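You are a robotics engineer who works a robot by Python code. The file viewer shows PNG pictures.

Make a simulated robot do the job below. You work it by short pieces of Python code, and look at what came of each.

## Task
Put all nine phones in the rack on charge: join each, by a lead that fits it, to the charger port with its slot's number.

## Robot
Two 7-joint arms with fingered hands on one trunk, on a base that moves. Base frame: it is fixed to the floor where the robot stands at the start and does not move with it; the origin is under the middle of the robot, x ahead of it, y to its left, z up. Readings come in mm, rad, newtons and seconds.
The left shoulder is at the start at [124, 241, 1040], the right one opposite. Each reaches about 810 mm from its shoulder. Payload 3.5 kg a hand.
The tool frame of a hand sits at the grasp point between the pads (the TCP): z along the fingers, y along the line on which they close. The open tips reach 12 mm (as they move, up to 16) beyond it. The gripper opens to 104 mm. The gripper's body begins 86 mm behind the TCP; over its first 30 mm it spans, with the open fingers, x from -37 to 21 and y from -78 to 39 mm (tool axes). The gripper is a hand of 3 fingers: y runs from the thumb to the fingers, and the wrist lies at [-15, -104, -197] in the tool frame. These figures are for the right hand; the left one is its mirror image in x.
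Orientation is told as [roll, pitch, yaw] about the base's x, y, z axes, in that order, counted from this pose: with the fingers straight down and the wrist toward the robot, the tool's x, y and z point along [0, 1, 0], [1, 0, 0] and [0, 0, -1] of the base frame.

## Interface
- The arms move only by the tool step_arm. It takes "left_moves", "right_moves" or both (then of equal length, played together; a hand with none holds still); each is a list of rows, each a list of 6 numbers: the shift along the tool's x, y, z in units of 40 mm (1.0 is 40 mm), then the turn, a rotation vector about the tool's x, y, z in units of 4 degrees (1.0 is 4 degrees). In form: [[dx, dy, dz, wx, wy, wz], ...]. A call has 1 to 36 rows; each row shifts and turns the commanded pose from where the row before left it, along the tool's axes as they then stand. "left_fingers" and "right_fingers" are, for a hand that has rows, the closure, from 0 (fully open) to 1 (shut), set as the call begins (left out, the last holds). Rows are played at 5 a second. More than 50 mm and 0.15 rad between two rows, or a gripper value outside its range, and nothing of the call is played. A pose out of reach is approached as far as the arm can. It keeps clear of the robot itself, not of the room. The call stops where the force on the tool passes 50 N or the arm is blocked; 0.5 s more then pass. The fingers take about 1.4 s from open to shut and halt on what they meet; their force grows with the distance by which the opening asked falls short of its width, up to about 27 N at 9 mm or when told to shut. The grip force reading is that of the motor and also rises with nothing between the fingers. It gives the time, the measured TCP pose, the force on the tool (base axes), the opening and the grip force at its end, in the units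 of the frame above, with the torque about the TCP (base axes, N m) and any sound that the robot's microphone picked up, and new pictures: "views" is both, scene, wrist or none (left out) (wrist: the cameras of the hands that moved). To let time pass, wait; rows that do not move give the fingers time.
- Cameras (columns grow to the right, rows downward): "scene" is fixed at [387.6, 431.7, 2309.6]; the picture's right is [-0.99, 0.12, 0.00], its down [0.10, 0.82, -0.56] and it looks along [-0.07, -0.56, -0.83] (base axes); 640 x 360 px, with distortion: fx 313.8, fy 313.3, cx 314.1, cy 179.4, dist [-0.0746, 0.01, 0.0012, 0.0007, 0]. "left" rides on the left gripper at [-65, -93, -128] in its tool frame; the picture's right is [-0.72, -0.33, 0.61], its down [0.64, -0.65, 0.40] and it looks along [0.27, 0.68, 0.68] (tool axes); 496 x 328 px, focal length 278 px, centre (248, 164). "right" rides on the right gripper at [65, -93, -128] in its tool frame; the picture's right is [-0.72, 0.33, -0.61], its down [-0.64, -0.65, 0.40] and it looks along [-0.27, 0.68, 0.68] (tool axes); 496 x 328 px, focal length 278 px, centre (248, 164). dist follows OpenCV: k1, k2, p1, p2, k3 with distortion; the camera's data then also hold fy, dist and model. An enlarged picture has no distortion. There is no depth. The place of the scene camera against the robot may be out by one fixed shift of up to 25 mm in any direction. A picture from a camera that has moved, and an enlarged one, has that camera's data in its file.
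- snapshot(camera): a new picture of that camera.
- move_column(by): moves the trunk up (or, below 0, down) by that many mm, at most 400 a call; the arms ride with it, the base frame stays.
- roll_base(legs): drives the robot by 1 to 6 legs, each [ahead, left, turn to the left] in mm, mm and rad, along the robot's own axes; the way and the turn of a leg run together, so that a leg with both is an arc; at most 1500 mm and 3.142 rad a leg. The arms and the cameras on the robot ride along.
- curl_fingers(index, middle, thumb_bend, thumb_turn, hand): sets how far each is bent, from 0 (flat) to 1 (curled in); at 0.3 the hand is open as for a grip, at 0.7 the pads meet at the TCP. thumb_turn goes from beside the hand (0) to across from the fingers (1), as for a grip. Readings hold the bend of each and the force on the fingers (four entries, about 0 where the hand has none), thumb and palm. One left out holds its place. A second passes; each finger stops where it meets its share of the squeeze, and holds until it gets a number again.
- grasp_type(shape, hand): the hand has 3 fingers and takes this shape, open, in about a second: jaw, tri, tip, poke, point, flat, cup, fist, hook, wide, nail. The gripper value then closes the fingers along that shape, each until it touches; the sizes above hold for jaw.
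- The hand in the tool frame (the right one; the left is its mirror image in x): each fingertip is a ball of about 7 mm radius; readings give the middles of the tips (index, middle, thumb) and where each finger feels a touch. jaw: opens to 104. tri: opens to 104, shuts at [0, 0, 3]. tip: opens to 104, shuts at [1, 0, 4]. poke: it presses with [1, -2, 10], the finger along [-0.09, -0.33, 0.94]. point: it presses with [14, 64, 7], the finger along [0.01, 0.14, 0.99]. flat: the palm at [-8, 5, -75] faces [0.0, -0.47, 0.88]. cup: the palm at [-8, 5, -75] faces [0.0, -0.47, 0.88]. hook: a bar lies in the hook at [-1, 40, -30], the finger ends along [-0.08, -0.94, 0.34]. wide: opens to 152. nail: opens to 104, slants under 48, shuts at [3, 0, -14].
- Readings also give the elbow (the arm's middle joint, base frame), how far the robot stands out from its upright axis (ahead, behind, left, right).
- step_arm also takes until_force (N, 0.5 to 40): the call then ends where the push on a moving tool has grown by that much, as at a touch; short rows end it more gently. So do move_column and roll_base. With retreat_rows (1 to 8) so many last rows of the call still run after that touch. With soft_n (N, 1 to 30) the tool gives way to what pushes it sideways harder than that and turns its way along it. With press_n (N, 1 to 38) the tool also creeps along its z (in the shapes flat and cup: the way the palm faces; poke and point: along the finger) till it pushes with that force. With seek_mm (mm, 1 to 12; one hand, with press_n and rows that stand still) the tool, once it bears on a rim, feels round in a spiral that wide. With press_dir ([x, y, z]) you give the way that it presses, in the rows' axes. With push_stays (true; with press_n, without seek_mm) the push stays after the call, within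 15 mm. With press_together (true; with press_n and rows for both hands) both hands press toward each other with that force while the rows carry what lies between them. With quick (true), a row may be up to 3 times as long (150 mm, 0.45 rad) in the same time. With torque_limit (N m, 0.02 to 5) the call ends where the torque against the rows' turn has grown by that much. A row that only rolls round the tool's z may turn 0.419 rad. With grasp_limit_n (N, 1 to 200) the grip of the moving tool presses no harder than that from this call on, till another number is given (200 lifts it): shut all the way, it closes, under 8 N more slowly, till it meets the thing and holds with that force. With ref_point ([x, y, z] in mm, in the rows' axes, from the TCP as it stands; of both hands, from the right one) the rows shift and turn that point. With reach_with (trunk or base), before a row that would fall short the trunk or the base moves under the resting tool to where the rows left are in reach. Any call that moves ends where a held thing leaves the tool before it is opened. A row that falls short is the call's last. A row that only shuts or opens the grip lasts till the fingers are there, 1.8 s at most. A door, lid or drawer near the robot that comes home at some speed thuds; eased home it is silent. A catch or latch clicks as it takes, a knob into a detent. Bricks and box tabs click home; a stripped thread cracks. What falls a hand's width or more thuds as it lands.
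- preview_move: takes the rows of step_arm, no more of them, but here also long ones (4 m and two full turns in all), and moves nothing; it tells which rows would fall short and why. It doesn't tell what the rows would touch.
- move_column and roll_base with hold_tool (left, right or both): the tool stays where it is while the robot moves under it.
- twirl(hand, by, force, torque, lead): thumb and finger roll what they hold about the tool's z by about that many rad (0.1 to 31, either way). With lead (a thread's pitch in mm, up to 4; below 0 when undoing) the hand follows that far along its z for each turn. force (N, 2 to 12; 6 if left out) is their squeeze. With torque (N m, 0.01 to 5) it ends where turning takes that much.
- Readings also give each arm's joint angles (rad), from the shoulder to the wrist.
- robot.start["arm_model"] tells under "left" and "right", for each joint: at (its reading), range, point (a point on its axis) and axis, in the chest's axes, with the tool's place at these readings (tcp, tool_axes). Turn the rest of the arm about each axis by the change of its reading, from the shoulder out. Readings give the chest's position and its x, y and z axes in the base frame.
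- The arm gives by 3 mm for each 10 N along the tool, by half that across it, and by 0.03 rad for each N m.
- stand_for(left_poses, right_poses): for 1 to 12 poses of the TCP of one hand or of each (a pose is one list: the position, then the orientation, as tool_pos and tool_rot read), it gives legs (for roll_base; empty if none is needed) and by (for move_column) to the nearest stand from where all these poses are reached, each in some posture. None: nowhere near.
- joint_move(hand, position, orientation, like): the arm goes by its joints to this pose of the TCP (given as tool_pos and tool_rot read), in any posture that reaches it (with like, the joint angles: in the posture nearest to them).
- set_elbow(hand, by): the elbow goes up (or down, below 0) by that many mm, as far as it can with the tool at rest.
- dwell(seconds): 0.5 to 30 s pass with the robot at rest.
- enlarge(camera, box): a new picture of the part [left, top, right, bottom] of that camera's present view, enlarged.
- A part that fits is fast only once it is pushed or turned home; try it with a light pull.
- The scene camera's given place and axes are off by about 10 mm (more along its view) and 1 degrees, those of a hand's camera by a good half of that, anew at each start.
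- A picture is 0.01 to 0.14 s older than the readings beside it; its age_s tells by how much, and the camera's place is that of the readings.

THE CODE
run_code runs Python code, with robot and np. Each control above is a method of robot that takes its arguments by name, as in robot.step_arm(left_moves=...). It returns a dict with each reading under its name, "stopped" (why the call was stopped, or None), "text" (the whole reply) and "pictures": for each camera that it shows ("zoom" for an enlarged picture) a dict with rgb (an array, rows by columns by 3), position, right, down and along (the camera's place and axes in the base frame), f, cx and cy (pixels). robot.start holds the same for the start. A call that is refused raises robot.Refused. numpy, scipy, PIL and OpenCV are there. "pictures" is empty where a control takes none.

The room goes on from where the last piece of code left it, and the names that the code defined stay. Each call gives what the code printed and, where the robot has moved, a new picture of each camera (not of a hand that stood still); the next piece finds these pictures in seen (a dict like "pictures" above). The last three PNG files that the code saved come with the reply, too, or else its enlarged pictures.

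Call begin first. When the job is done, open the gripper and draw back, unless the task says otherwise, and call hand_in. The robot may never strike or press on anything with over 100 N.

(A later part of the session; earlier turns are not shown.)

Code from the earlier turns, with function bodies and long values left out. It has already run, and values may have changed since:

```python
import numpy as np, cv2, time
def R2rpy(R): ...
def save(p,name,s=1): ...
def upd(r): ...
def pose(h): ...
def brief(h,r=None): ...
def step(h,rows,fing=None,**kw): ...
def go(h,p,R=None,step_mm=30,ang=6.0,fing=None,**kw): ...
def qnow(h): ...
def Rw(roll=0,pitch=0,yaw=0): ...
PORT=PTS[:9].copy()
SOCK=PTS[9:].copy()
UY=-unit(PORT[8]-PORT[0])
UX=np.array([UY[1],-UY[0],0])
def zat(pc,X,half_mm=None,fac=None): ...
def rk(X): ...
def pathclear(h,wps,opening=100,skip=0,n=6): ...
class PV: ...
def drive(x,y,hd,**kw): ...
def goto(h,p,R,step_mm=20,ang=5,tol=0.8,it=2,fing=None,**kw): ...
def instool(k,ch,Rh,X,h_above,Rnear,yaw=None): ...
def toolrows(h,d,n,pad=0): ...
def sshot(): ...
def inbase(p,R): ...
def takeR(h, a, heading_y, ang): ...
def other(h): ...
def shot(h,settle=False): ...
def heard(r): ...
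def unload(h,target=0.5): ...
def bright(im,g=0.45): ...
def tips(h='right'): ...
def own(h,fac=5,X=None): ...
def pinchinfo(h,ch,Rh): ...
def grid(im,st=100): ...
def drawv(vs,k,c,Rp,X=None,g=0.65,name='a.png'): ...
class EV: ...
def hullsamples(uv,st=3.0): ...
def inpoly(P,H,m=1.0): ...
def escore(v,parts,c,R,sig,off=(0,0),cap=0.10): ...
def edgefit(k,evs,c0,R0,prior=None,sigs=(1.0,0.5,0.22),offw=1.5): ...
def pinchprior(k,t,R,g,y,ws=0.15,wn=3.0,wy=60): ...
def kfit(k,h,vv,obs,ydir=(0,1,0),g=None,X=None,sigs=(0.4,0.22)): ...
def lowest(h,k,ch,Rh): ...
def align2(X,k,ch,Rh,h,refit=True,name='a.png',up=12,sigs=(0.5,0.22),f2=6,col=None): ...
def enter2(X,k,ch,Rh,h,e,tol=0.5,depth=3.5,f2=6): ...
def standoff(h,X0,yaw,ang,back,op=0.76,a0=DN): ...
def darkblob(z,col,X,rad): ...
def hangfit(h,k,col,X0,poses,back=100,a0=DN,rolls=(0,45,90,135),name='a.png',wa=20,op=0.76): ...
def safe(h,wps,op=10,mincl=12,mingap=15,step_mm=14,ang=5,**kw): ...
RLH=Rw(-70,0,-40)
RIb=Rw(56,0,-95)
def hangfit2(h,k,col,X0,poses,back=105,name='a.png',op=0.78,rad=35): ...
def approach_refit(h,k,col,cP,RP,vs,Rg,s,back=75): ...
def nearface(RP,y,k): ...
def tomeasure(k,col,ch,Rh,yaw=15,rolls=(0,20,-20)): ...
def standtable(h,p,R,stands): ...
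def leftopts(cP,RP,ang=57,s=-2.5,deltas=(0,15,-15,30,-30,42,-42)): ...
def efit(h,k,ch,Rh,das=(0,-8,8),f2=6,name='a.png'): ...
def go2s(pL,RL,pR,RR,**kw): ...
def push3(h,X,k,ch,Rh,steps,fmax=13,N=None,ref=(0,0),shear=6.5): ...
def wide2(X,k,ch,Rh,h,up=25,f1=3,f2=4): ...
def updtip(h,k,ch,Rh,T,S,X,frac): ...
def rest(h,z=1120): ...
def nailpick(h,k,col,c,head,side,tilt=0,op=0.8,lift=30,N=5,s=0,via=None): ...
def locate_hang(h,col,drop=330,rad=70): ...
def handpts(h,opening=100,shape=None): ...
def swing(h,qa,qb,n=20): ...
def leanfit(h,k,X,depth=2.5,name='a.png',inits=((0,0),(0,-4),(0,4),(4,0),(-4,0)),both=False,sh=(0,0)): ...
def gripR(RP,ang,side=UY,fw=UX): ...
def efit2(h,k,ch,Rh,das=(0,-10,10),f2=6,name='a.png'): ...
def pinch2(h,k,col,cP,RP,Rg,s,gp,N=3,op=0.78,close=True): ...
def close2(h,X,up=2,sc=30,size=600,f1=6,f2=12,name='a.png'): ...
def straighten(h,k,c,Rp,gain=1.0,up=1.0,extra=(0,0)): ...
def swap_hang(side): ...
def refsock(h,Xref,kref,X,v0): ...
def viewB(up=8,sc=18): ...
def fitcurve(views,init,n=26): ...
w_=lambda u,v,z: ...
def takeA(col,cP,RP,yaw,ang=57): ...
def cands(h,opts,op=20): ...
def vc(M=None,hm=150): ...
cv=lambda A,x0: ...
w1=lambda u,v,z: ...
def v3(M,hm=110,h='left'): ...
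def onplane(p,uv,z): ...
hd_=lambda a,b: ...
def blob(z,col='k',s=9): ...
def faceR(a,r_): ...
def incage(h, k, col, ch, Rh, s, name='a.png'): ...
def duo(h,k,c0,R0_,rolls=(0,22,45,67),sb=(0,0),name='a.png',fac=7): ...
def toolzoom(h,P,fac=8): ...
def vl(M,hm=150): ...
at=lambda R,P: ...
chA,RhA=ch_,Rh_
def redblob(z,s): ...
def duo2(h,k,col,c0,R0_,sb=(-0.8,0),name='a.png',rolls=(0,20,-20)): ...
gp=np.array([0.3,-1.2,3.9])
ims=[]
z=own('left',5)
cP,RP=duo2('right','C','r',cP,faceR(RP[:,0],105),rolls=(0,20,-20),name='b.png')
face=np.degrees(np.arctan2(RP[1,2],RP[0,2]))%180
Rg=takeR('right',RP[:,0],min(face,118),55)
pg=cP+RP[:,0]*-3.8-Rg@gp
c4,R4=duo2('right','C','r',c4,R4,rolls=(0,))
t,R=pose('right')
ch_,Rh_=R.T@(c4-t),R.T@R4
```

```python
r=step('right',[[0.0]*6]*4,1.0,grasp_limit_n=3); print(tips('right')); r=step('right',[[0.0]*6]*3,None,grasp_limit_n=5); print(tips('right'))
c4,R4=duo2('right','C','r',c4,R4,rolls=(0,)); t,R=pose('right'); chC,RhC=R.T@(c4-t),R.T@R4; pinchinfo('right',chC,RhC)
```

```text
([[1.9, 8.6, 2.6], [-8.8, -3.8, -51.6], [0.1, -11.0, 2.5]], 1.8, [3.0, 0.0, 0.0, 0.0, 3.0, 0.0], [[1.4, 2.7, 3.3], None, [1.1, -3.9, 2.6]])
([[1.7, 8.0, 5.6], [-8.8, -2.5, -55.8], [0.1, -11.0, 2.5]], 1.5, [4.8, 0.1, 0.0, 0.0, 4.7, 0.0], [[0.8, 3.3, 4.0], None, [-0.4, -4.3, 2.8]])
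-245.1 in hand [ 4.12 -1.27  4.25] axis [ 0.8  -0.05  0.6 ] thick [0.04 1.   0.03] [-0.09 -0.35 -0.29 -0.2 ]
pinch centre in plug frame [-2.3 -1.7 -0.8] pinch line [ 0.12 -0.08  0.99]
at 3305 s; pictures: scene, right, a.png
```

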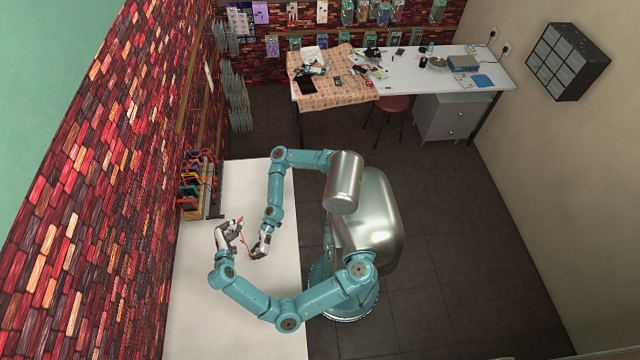

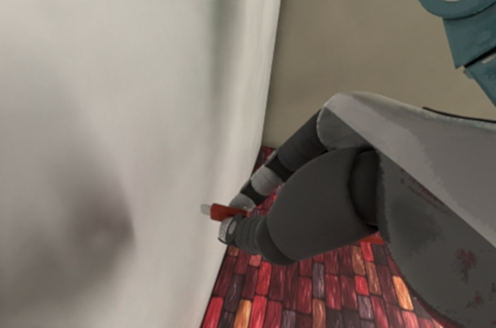

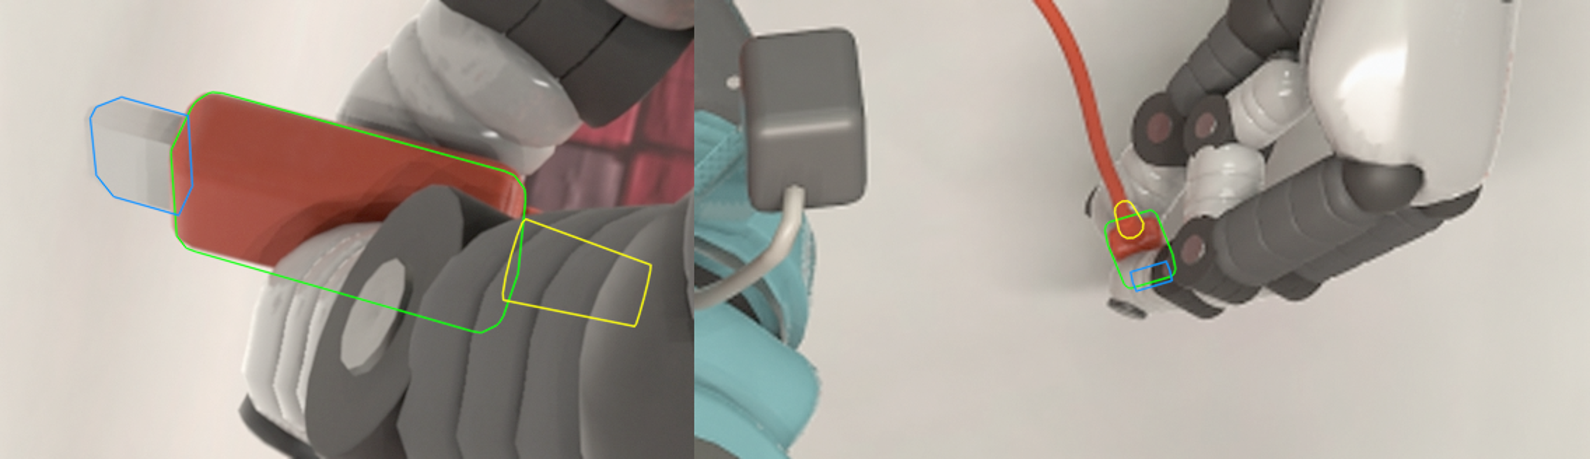

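```python
X=SOCK[0].copy(); pS,RS=instool('C',chC,RhC,X,20,Rw(-55,0,90)); print(pS,np.degrees(R2rpy(RS)))
Rc=inbase([0,0,0],Rw(-53,0,80))[1]
safe('right',[(inbase([495,-50,985],Rc)[0],Rc),(inbase([495,-135,1060],Rc)[0],Rc)],op=10,step_mm=12); print(tips('right'),qnow('right'))
safe('left',[inbase([505,20,1190],RLH),inbase([525,30,1110],RIb)],op=10,step_mm=12); print(tips('left'),qnow('left'))
zs=zat(sshot(),inbase([520,-50,1060],np.eye(3))[0],half_mm=170); save(zs['rgb'],'a.png',1.6)
```

```text
[ 885.5  -400.08 1067.33] [-52.98  -2.76  88.74]
([[0.8, 7.9, 4.0], [-8.7, -3.1, -57.4], [0.1, -11.0, 2.5]], 1.8, [5.7, 0.0, 0.0, 0.0, 5.7, 0.0], [[1.0, 3.0, 4.3], None, [-0.4, -4.2, 2.9]]) [ 1.67  1.02 -1.55  2.41  0.63 -0.93 -0.01]
([[-0.8, 8.0, 3.7], [8.9, -2.0, -59.1], [-1.3, -9.3, 2.7]], 2.3, [6.5, 0.0, 0.0, 0.0, 6.5, 0.1], [[-1.5, 4.0, 4.0], None, [-1.0, -4.4, 2.7]]) [ 1.23  0.56 -0.91  2.15  0.85 -1.14 -0.63]
at 3316 s; pictures: scene, right, left, a.png
```

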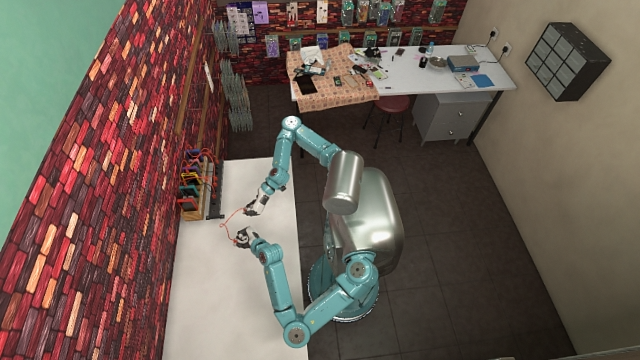

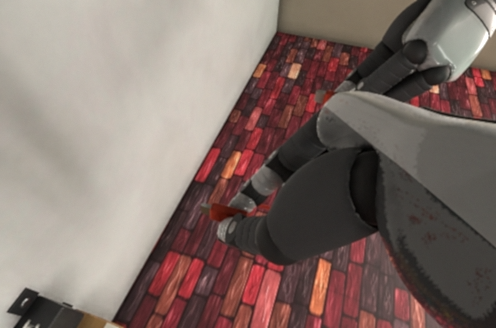

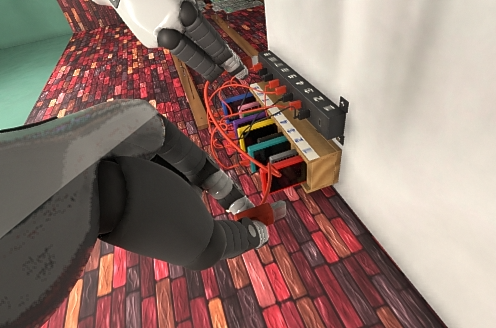

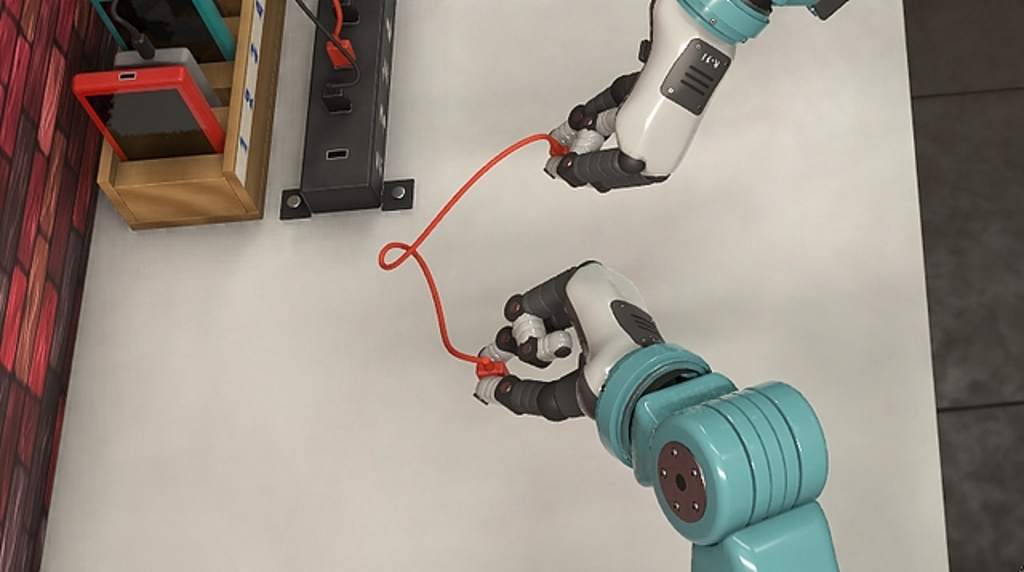

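```python
drive(100,X[1]+92,0.244); RLo=Rw(60,-3,-75); pLo=X+[-72,175,100]
go2s(pLo+[-110,0,15],RLo,pS+[-110,10,45],RS); print(qnow('right'),qnow('left'),tips('right')[1],tips('left')[1])
save(vl(X+[-70,-30,30],140),'a.png',1.2)
```

```text
base [99.8, -304.4, 0.249] None
[ 1.8   1.04 -1.58  1.81  1.22 -0.59 -0.62] [ 1.36  0.18 -1.    1.7   0.59 -1.07 -0.59] 2.0 0.0
at 3322 s; pictures: scene, right, left, a.png
```

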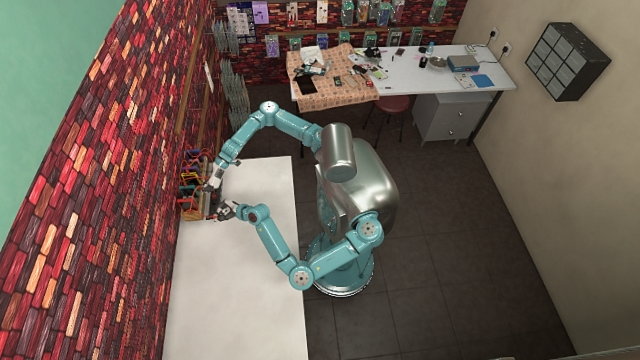

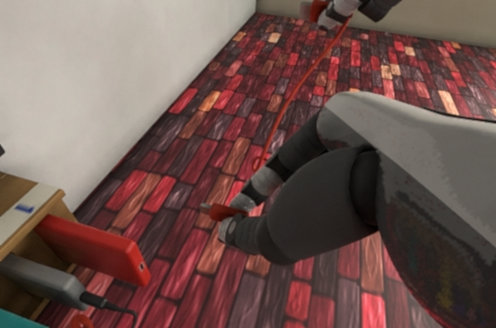

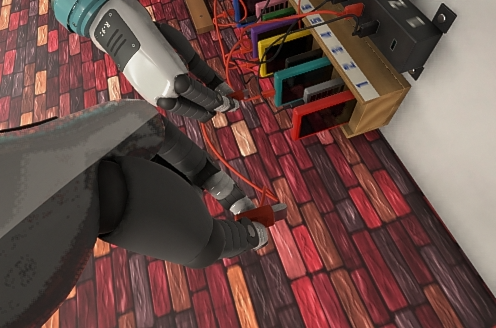

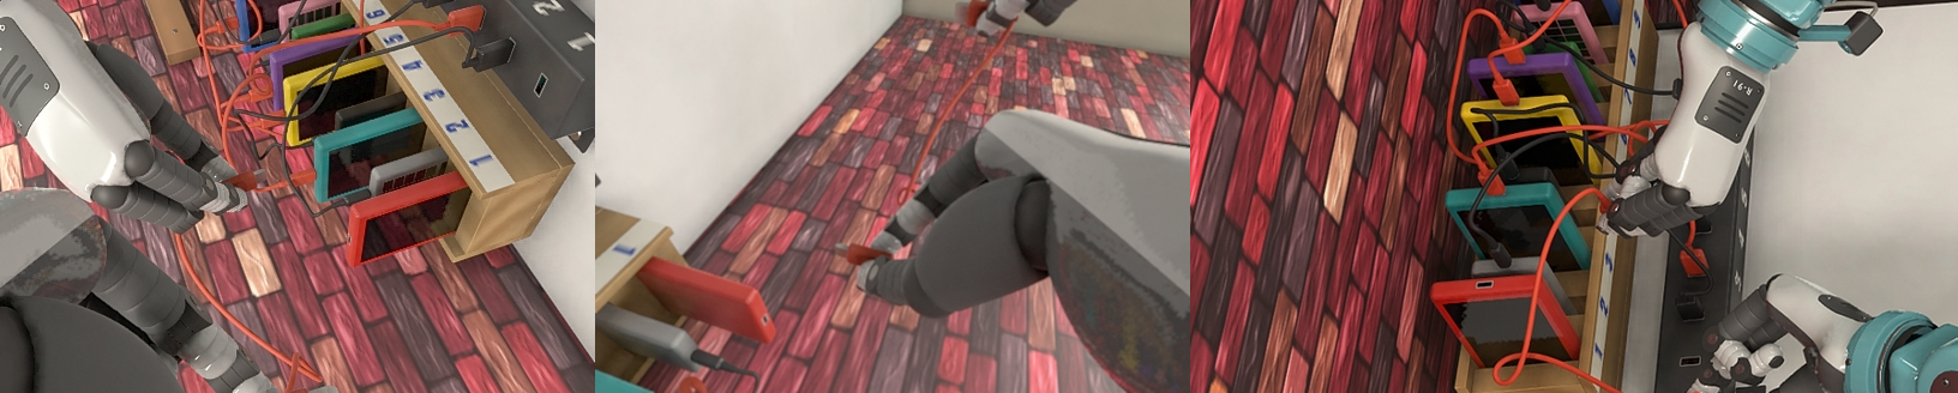

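```python
r=go2s(pLo+[-15,0,8],RLo,pS+[-5,2,18],RS,until_force=3); r=go2s(pLo,RLo,pS+[0,0,-4],RS,until_force=3); print(qnow('right'),qnow('left'))
e,chC2,RhC2,vv=align2(X,'C',chC,RhC,'right',f2=7); pinchinfo('right',chC2,RhC2)
```

```text
[ 1.64  0.79 -1.5   1.2   1.72 -0.49 -1.32] [ 1.48 -0.03 -1.    1.04  0.79 -0.76 -0.92]
to socket [ -0.14   1.07 -17.16] readings [ -0.4   0.8 -16.7] lean [-0.5  0.7] yaw 3.6 score -28 [([-0.28, 0.59], 0.2), ([0.6, -0.23], 0.94)] shift [ 0.2  0.1 -0.4]
pinch centre in plug frame [-3.1 -1.8 -1.1] pinch line [ 0.01 -0.1   0.99]
at 3328 s; pictures: scene, right, left, a.png
```

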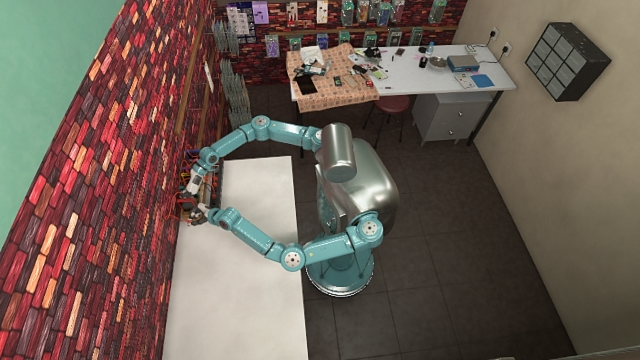

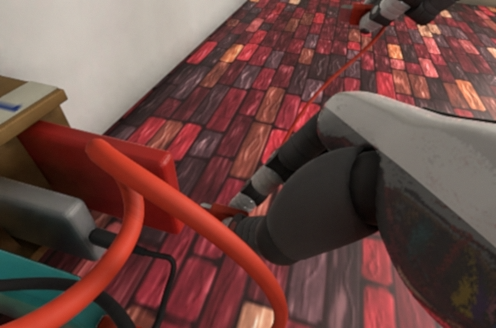

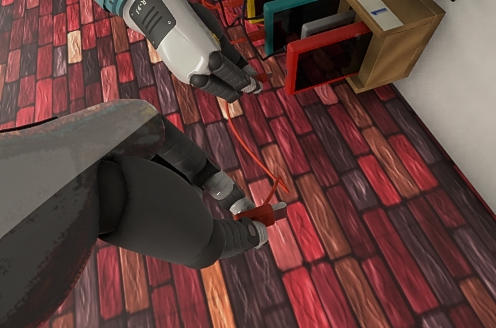

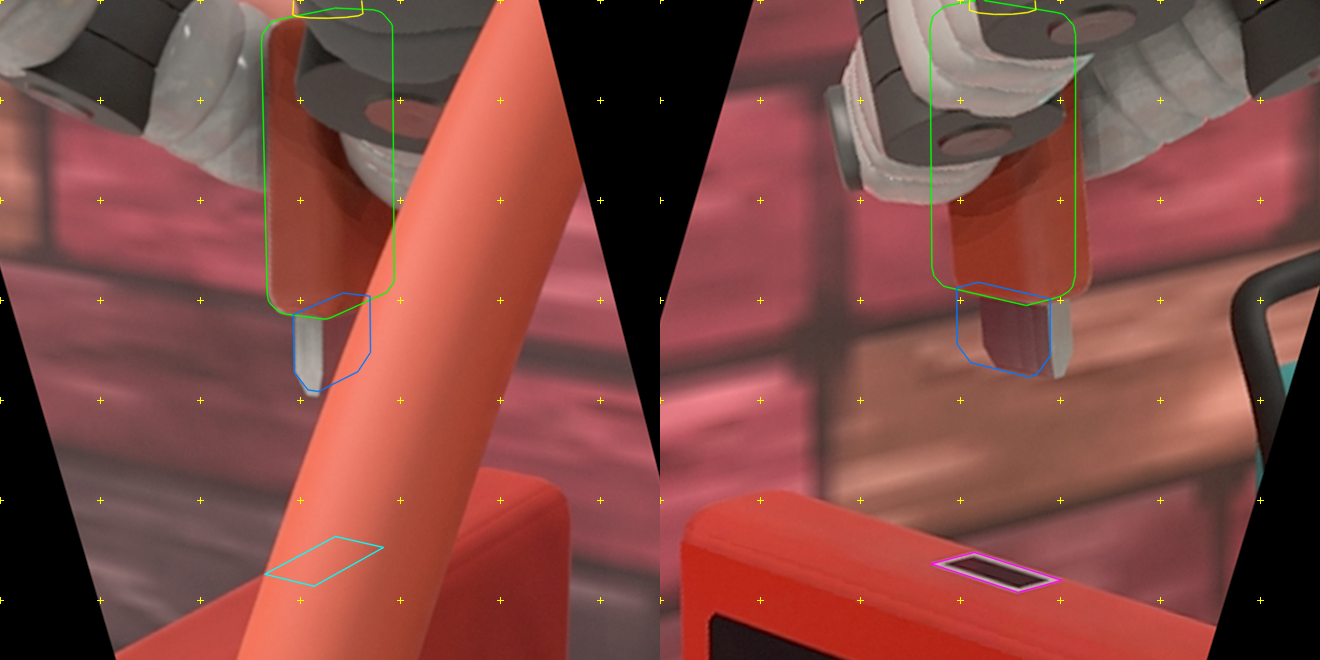

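```python
chC,RhC=kfit('C','right',vv,[(0,331,302,12),(0,333,380,18.5),(1,362,293,12),(1,368,368,18.5)],ydir=(0,1,0),X=X); pinchinfo('right',chC,RhC)
t,R=pose('right'); print('lean',np.degrees([-(R@RhC[:,0])@UX,-(R@RhC[:,0])@UY]))
pS,RS=instool('C',chC,RhC,X,9,R); print(np.degrees(R2rpy(RS))); r=goto('right',pS,RS,4,ang=3,it=2,tol=0.7,until_force=3); brief('right')
e,chC2,RhC2,vv=align2(X,'C',chC,RhC,'right',f2=7,name='b.png')
```

```text
key res [ 0.1 -0.3  0.  -0.3 -0.   0.2  0.1  0.4]
key [ 4.55 -1.1   2.49] [ 0.83 -0.11  0.55] edge -37.9 [ 4.77 -1.17  2.71] [ 0.83 -0.12  0.55] thick [0.1  0.99 0.07] [ 0.18  0.33  0.04 -0.07]
pinch centre in plug frame [-3.2 -2.8 -0.8] pinch line [-0.05 -0.04  1.  ]
lean [3.75 4.09]
[-56.55  -6.95  88.98]
right t 3330.4 pos [ 886.7 -400.4 1055.8] rpy [-56.3  -7.2  88.6] F [ 0.3 -0.2  0.5] w 2.0 gf 4.6 stop None
to socket [-1.54 -0.89 -8.68] readings [ 0.2 -0.  -8.7] lean [-0.1 -0.9] yaw -0.7 score -41 [([0.16, 0.36], 0.93), ([-0.69, -0.09], 0.91)] shift [-0.1  0.4  0.7]
at 3330 s; pictures: scene, right, a.png, b.png
```

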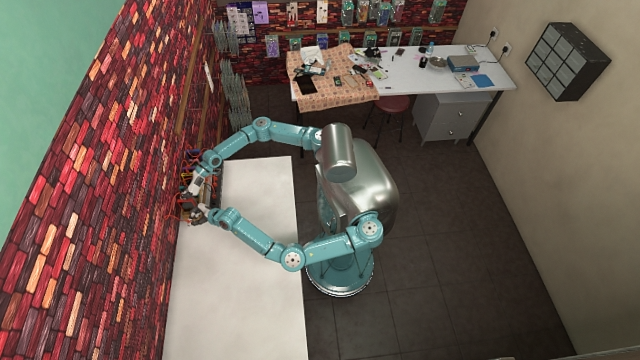

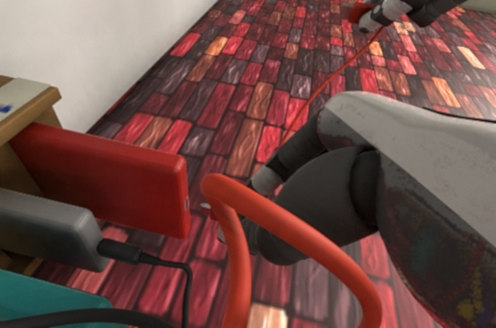

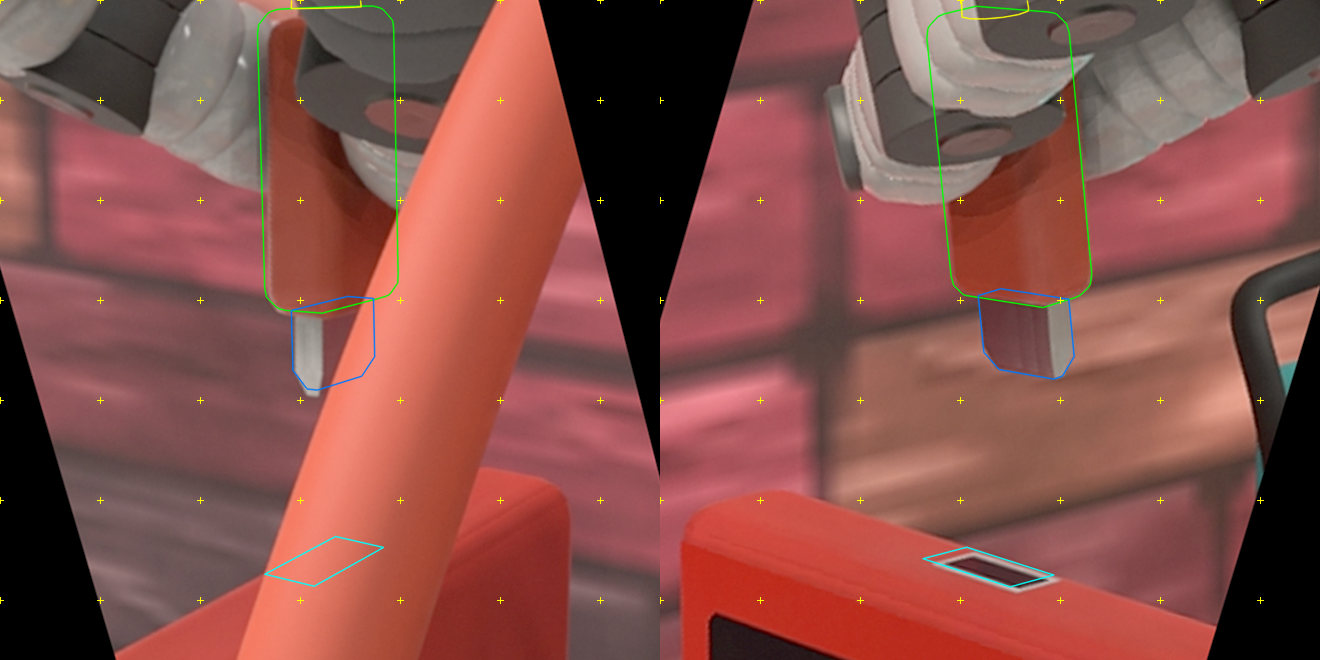

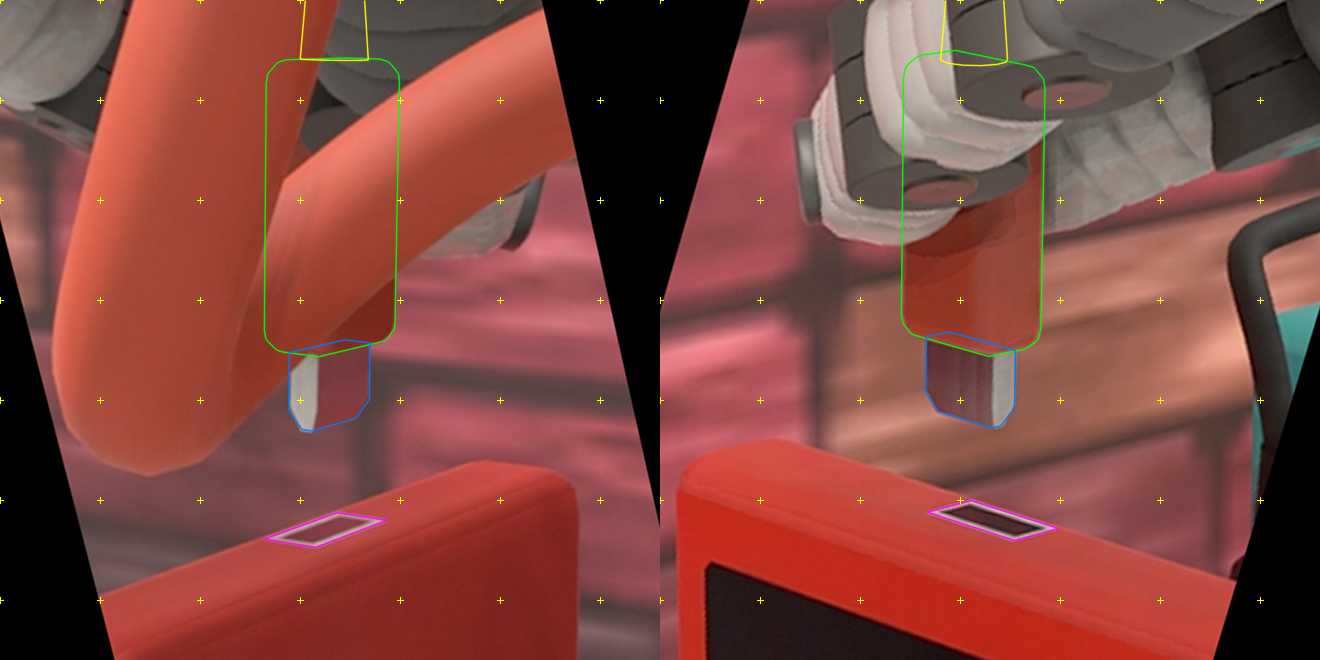

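```python
chC,RhC=chC2,RhC2
ok,chC,RhC=enter2(X,'C',chC,RhC,'right',e,depth=3.0,f2=7); print(ok)
```

```text
to socket [-1.55  1.57 -1.64] readings [-0.8  1.5 -1.6] lean [0.5 0.1] yaw 0.4 score -45 [([0.14, 0.2], 0.84), ([-0.23, 0.05], 0.91)] shift [-0.  -0.   0.3]
to socket [ 0.03  0.41 -2.94] readings [ 0.5  1.2 -2.9] lean [ 1.3 -0.2] yaw 0.2 score -43 [([0.24, 0.08], 0.89), ([-0.31, 0.04], 0.92)] shift [-0.   0.2  0.5]
tip [-0.2  2.1 -3.4] F [0.4, -0.1, 2.8] ([[0.8, 7.9, 4.0], [-8.7, -3.1, -57.4], [-1.4, -9.0, 2.8]], 2.0, [5.7, 0.1, 0.0, 0.0, 5.8, 0.0], [[0.5, 2.7, 3.5], None, [-0.6, -4.2, 2.8]]) []
tip by readings [-0.07  1.4  -2.94] lean [ 1.1 -0.4]
True
at 3333 s; pictures: scene, right, a.png, b.png
```

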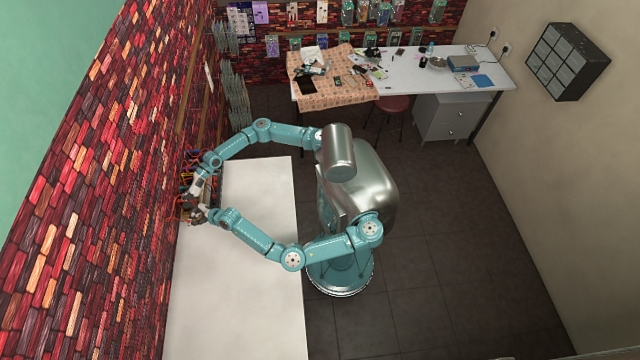

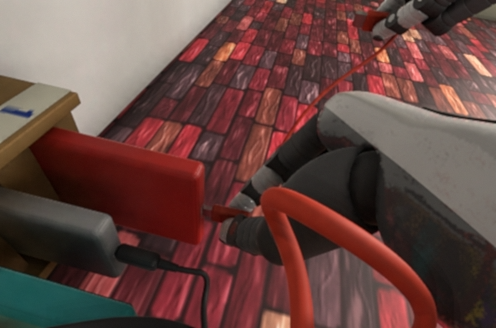

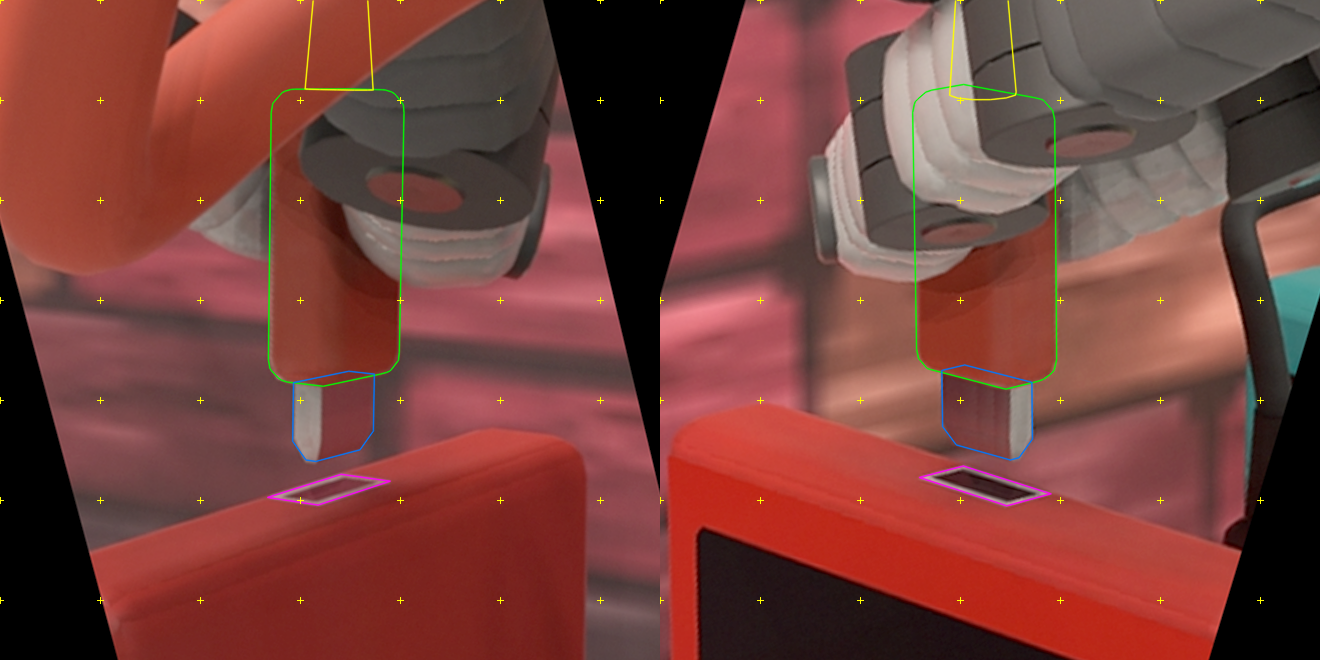

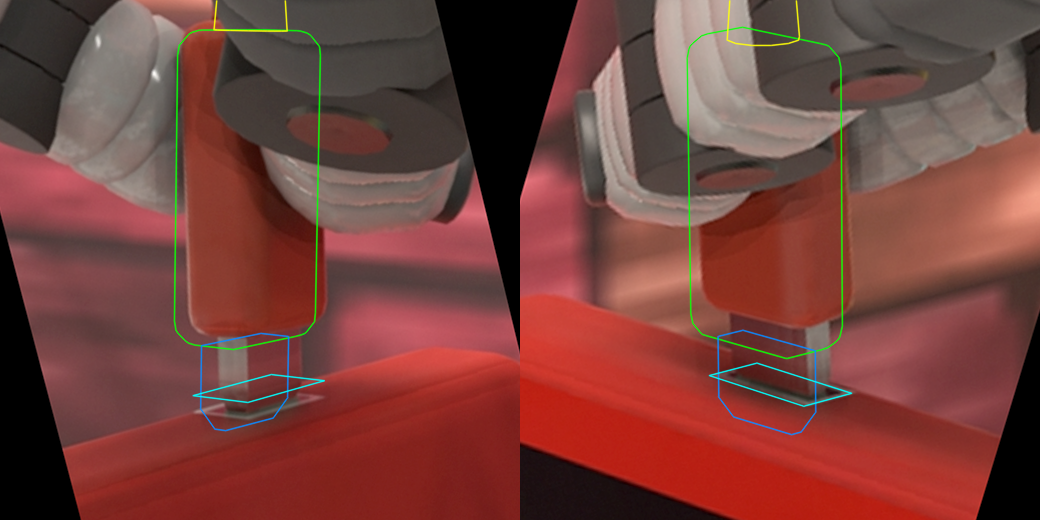

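```python
s=push3('right',X,'C',chC,RhC,[1.3,1.3],fmax=4.8,N=8,ref=(0,0.6))
c,Rp,vv=leanfit('right','C',X,2.0,inits=((0,0),(0,4),(0,8),(3,5),(-3,5)),both=True,sh=(0.3,0.5))
```

```text
tip [-0.6  1.6 -3.6] F [0.  0.6 3.9] ff 8.0 0.0 7.9 [1.1 6.8 4.4] [-1.4 -9.   2.8] None []
tip [ 0.3  0.2 -4.7] F [ 0.6 -0.3  4.9] ff 7.9 0.0 7.8 [1.1 6.8 4.4] [-1.4 -9.   2.8] None []
-31.5 tip [-0.1 -1.6 -1.8] lean [1.4 4.9] yaw 0.2 [ 0.   0.6  0.3 -0.6]
-31.0 tip [-0.3 -1.6 -1.7] lean [1.2 3.7] yaw 0.4 [ 0.1  0.6 -0.  -0.5]
-25.2 tip [ 1.2 -0.6 -2.1] lean [-0.5  2.7] yaw 0.2 [ 0.1  0.5 -0.1 -0.4]
at 3335 s; pictures: scene, a.png
```

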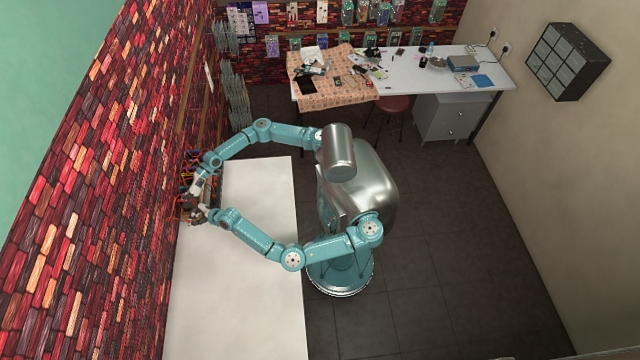

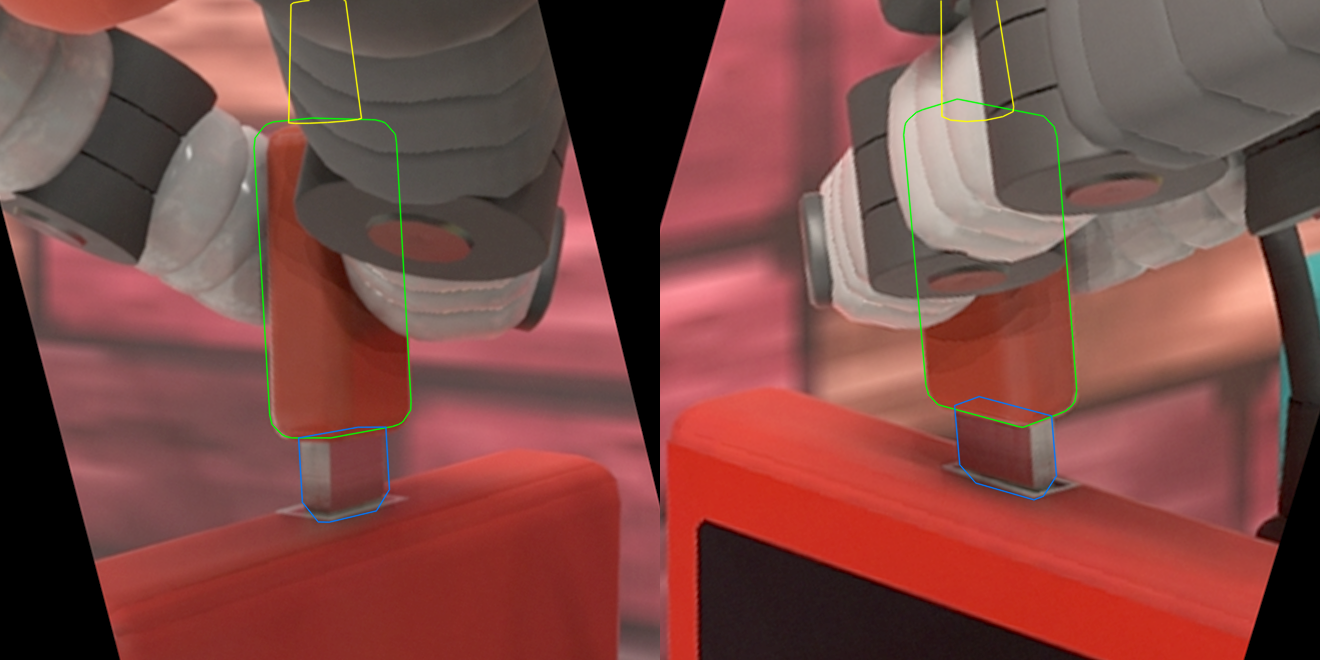

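```python
straighten('right','C',c,Rp,gain=1.0,up=0,extra=(0.5,-1.2))
for i in range(3):
    r=step('right',toolrows('right',np.array([0,-0.15,-1.2]),2,0),grasp_limit_n=9); t,R=pose('right')
    print(rk(t)-rk(X),r['right_wrist_force'],tips('right')[0],r['right_finger forces'],heard(r))
    if heard(r) or r['right_wrist_force'][2]>7.8: break
c,Rp,vv=leanfit('right','C',X,3.0,inits=((0,0),(0,4),(0,-4),(3,2),(-3,2)),both=True,sh=(0,-1.0))
```

```text
after turn [0.6, -0.4, 4.2] [[1.1, 6.8, 4.4], [-9.4, -1.5, -57.9], [-0.4, -10.1, 2.8]] []
[-2.24 -0.12 21.64] [0.5, -0.9, 5.7] [[1.1, 6.8, 4.4], [-9.4, -1.5, -57.9], [0.1, -9.4, 3.0]] [9.2, 0.0, 0.0, 0.0, 9.3, 0.0] []
[-2.62 -0.83 21.34] [-0.2, 0.8, 6.3] [[1.1, 7.6, 4.2], [-9.4, -1.5, -57.9], [0.1, -9.4, 3.0]] [9.4, 0.1, 0.0, 0.0, 9.1, 0.0] []
[-2.21 -1.42 19.44] [0.2, 0.2, 6.7] [[1.1, 7.6, 4.2], [-9.4, -1.5, -57.9], [0.1, -9.4, 3.0]] [9.5, 0.0, 0.0, 0.1, 9.2, 0.0] []
-24.7 tip [-0.1 -0.6 -2.8] lean [-3.5  0.2] yaw 0.3 [-0.1  0.6  0.1 -0.5]
-24.6 tip [-0.1 -0.6 -2.7] lean [-3.4  0.7] yaw 0.3 [-0.1  0.7  0.2 -0.4]
-24.6 tip [ 0.1 -0.6 -2.9] lean [-3.3  0.9] yaw 0.1 [-0.2  0.5  0.3 -0.6]
at 3338 s; pictures: scene, right, a.png
```

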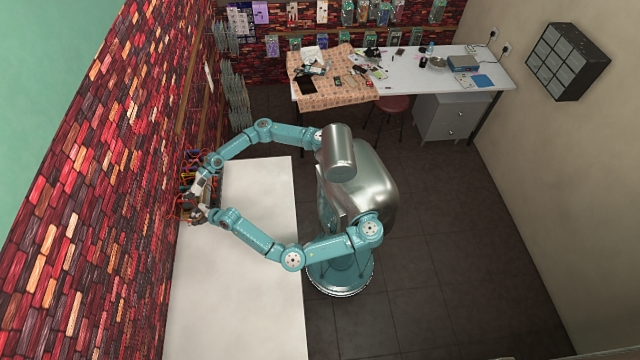

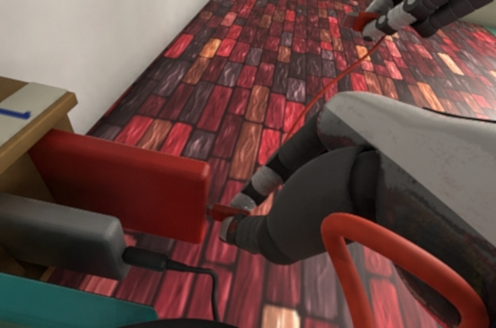

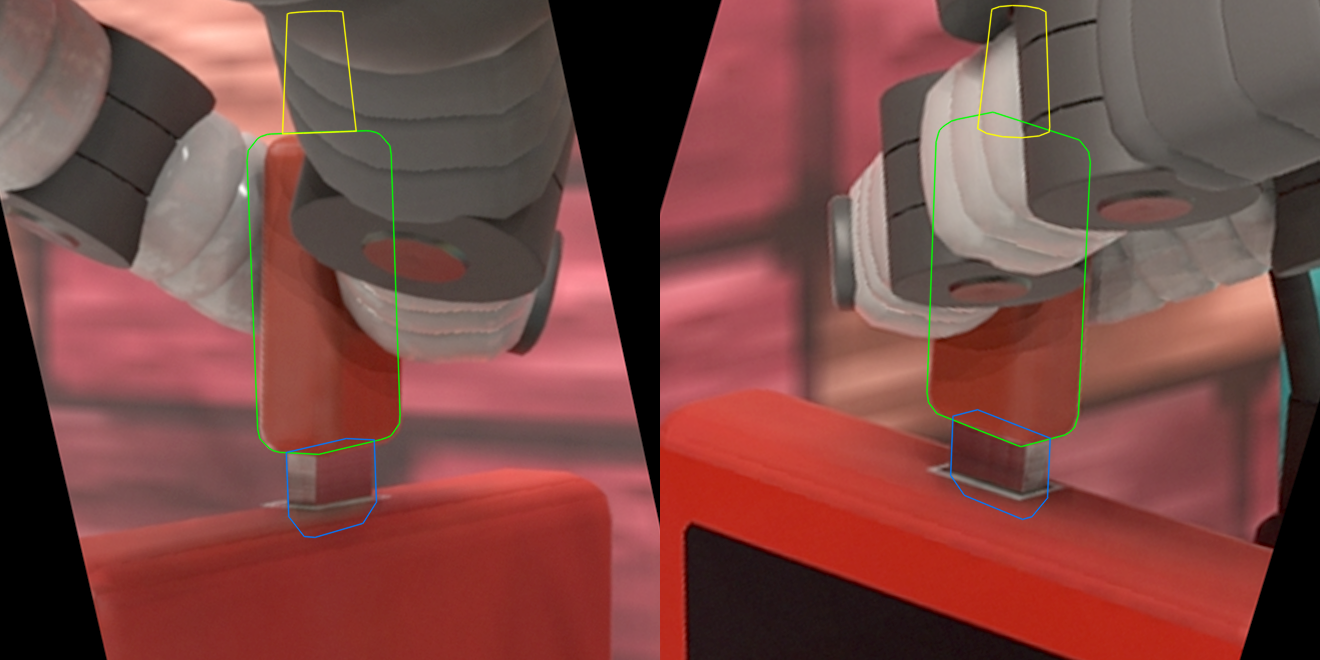

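```python
s=False
for i in range(5):
    r=step('right',toolrows('right',np.array([0.15,-0.1,-1.2]),2,0),grasp_limit_n=10); t,R=pose('right')
    print(rk(t)-rk(X),r['right_wrist_force'],tips('right')[0],r['right_finger forces'],heard(r)); s=bool(heard(r))
    if s or r['right_wrist_force'][2]>11: break
c,Rp,vv=leanfit('right','C',X,6.2 if s else 3.8,inits=((0,0),(0,4),(0,-4),(3,2),(-3,2)),both=True,sh=(0,-0.6))
```

```text
[-2.32 -0.92 19.34] [-0.2, -0.3, 8.1] [[3.3, 9.0, 3.9], [-9.4, -1.5, -57.9], [0.1, -9.4, 3.0]] [10.0, 0.1, 0.0, 0.0, 9.6, 0.1] []
[-1.93 -0.61 19.44] [0.3, 0.9, 9.8] [[3.3, 9.0, 3.9], [-9.4, -1.5, -57.9], [0.1, -9.4, 3.0]] [10.1, 0.0, 0.0, 0.0, 9.8, 0.0] []
[-2.92 -0.93 19.14] [0.3, 0.9, 10.6] [[3.3, 9.0, 3.9], [-9.4, -1.5, -57.9], [0.0, -7.3, 3.1]] [10.1, 0.0, 0.0, 0.1, 9.6, 0.0] []
[-3.02 -0.94 18.94] [0.3, 1.1, 10.8] [[3.3, 9.0, 3.9], [-9.4, -1.5, -57.9], [0.0, -7.3, 3.1]] [10.2, 0.1, 0.0, 0.1, 9.5, 0.1] []
[-1.72 -1.11 15.24] [0.4, 0.2, 9.4] [[3.3, 9.0, 3.9], [-9.4, -1.5, -57.9], [0.0, -7.3, 3.1]] [10.2, 0.0, 0.1, 0.0, 9.7, 0.0] ['heard: snap']
-18.4 tip [ 0.6 -1.1 -6.8] lean [-2.   2.4] yaw 0.6 [0.1 0.4 0.2 0. ]
-15.5 tip [-0.1 -0.5 -6.4] lean [0.  0.2] yaw 0.2 [ 0.1 -0.   0.2  0.2]
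-15.4 tip [-0.1 -0.3 -6.4] lean [ 1.1 -0.4] yaw 0.1 [ 0.1 -0.   0.3  0.3]
at 3342 s; pictures: scene, right, a.png
```

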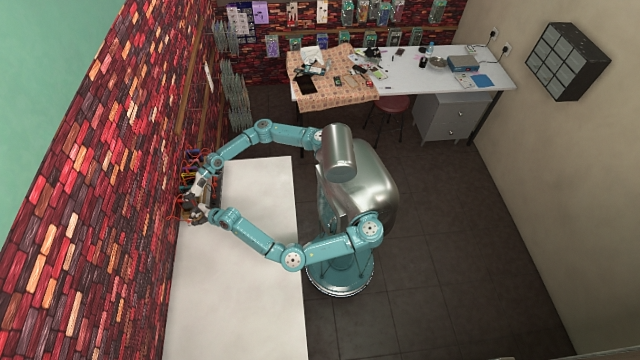

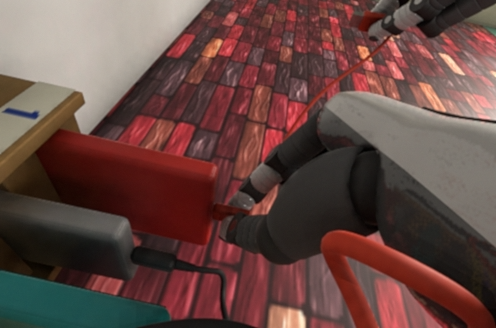

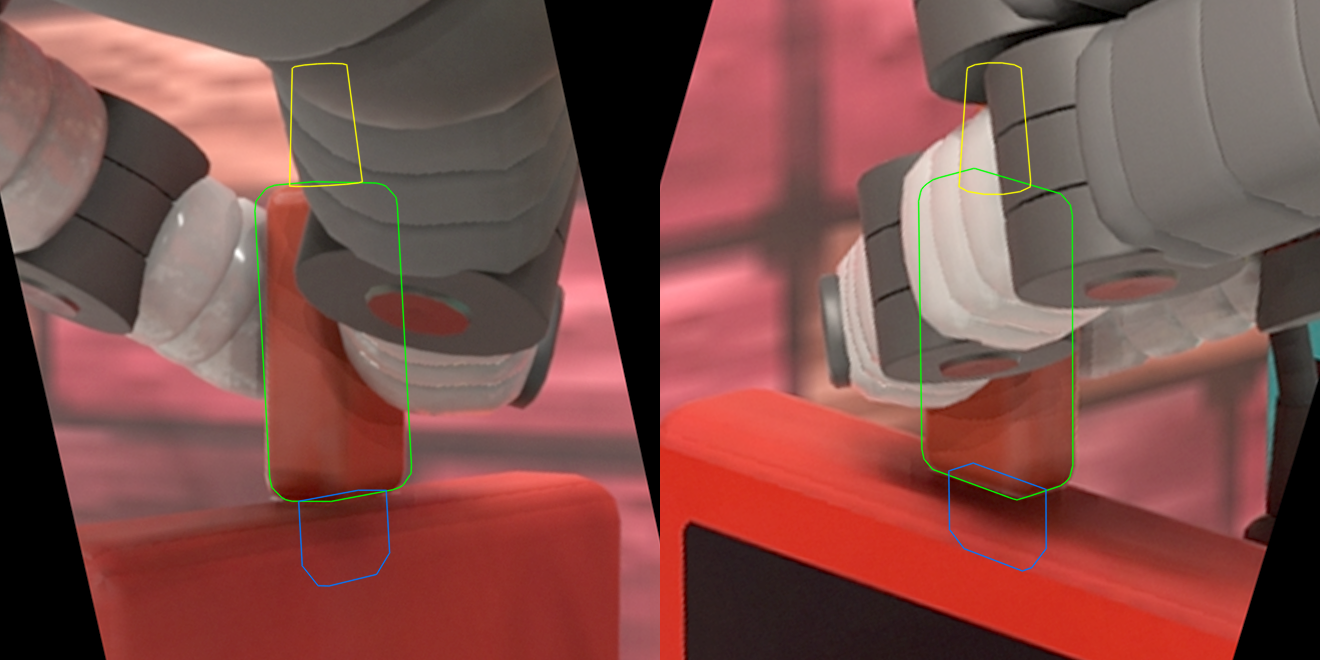

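```python
unload('right'); r=step('right',[[0.0]*6]*4,0.85); t,R=pose('right')
r=go('right',t+[-18,1,20],None,5,until_force=2.5); brief('right')
if not r['stopped']:
    t,R=pose('right'); r=go('right',t+[-85,8,50],None,8,until_force=2.5); brief('right')
save(vl(X+[-50,20,40],140),'a.png',1.2)
```

```text
unload [0.8, 0.4, 4.7]
unload [-0.2, 0.9, -0.6]
right t 3346.5 pos [ 867.  -402.9 1062.2] rpy [-58.4  -9.9  89.7] F [ 0.1 -0.1 -0.3] w 13.8 gf 0.0 stop None
right t 3350.9 pos [ 782.9 -395.4 1111.7] rpy [-58.4  -9.9  89.7] F [-0.3 -0.2 -0.4] w 13.8 gf 0.0 stop None
at 3351 s; pictures: scene, right, a.png
```

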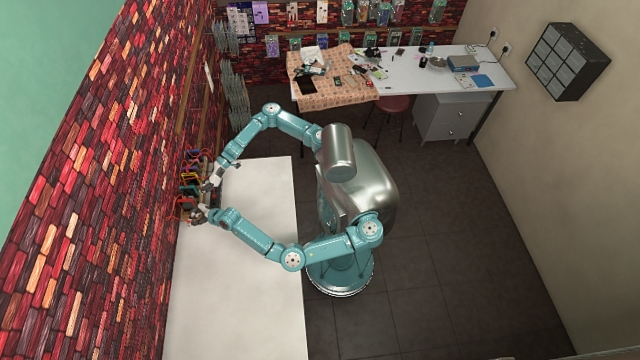

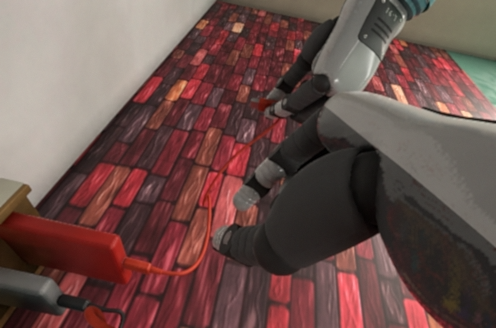

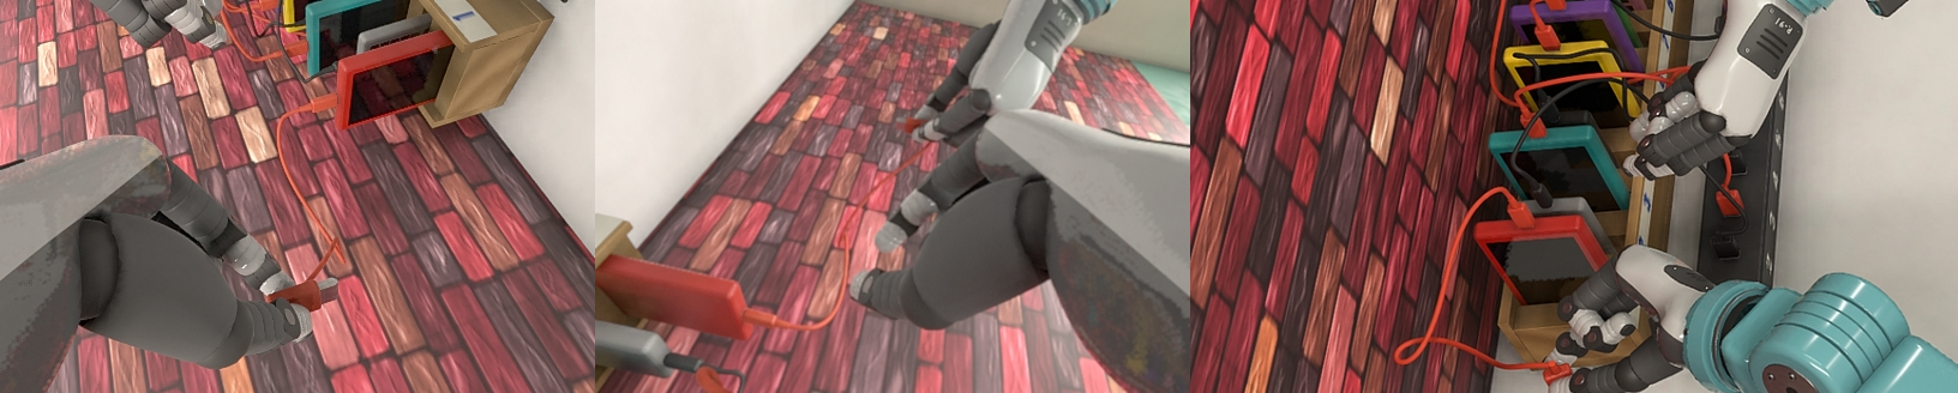

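```python
safe('right',[(np.array([690,-430,1150.]),Rw(-50,-8,80)),(np.array([570,-600,1130.]),Rw(-35,0,65))],op=20,step_mm=18)
X=PORT[0].copy(); safe('left',[(np.array([735,-300,1110.]),Rw(57,-3,-82))],op=10,step_mm=12,until_force=3)
drive(102,X[1]+45,0,hold_tool='left'); print(tips('left'),qnow('left'))
pI,RI=instool('A',chA,RhA,X,25,Rw(50,0,-80))
safe('left',[(pI+[-35,25,60],RI),(pI+[-5,3,8],RI)],op=10,step_mm=10,until_force=3); brief('left')
save(v3(X+[30,20,70],130),'a.png',1.2)
```

```text
base [100.8, -352.7, 0.0] None
([[-0.6, 8.3, 4.7], [8.9, -2.0, -59.1], [-1.5, -9.7, 3.7]], 0.2, [6.6, 0.1, 0.1, 0.0, 6.6, 0.0], [[-1.2, 2.6, 3.6], None, [-1.2, -5.0, 4.1]]) [ 1.28  0.46 -0.9   1.8   0.71 -1.06 -0.63]
left t 3371.8 pos [ 775.3 -396.3  956.4] rpy [ 55.9  -1.8 -90. ] F [ 0.6  0.  -0.6] w 0.2 gf 6.2 stop None
at 3372 s; pictures: scene, right, left, a.png
```

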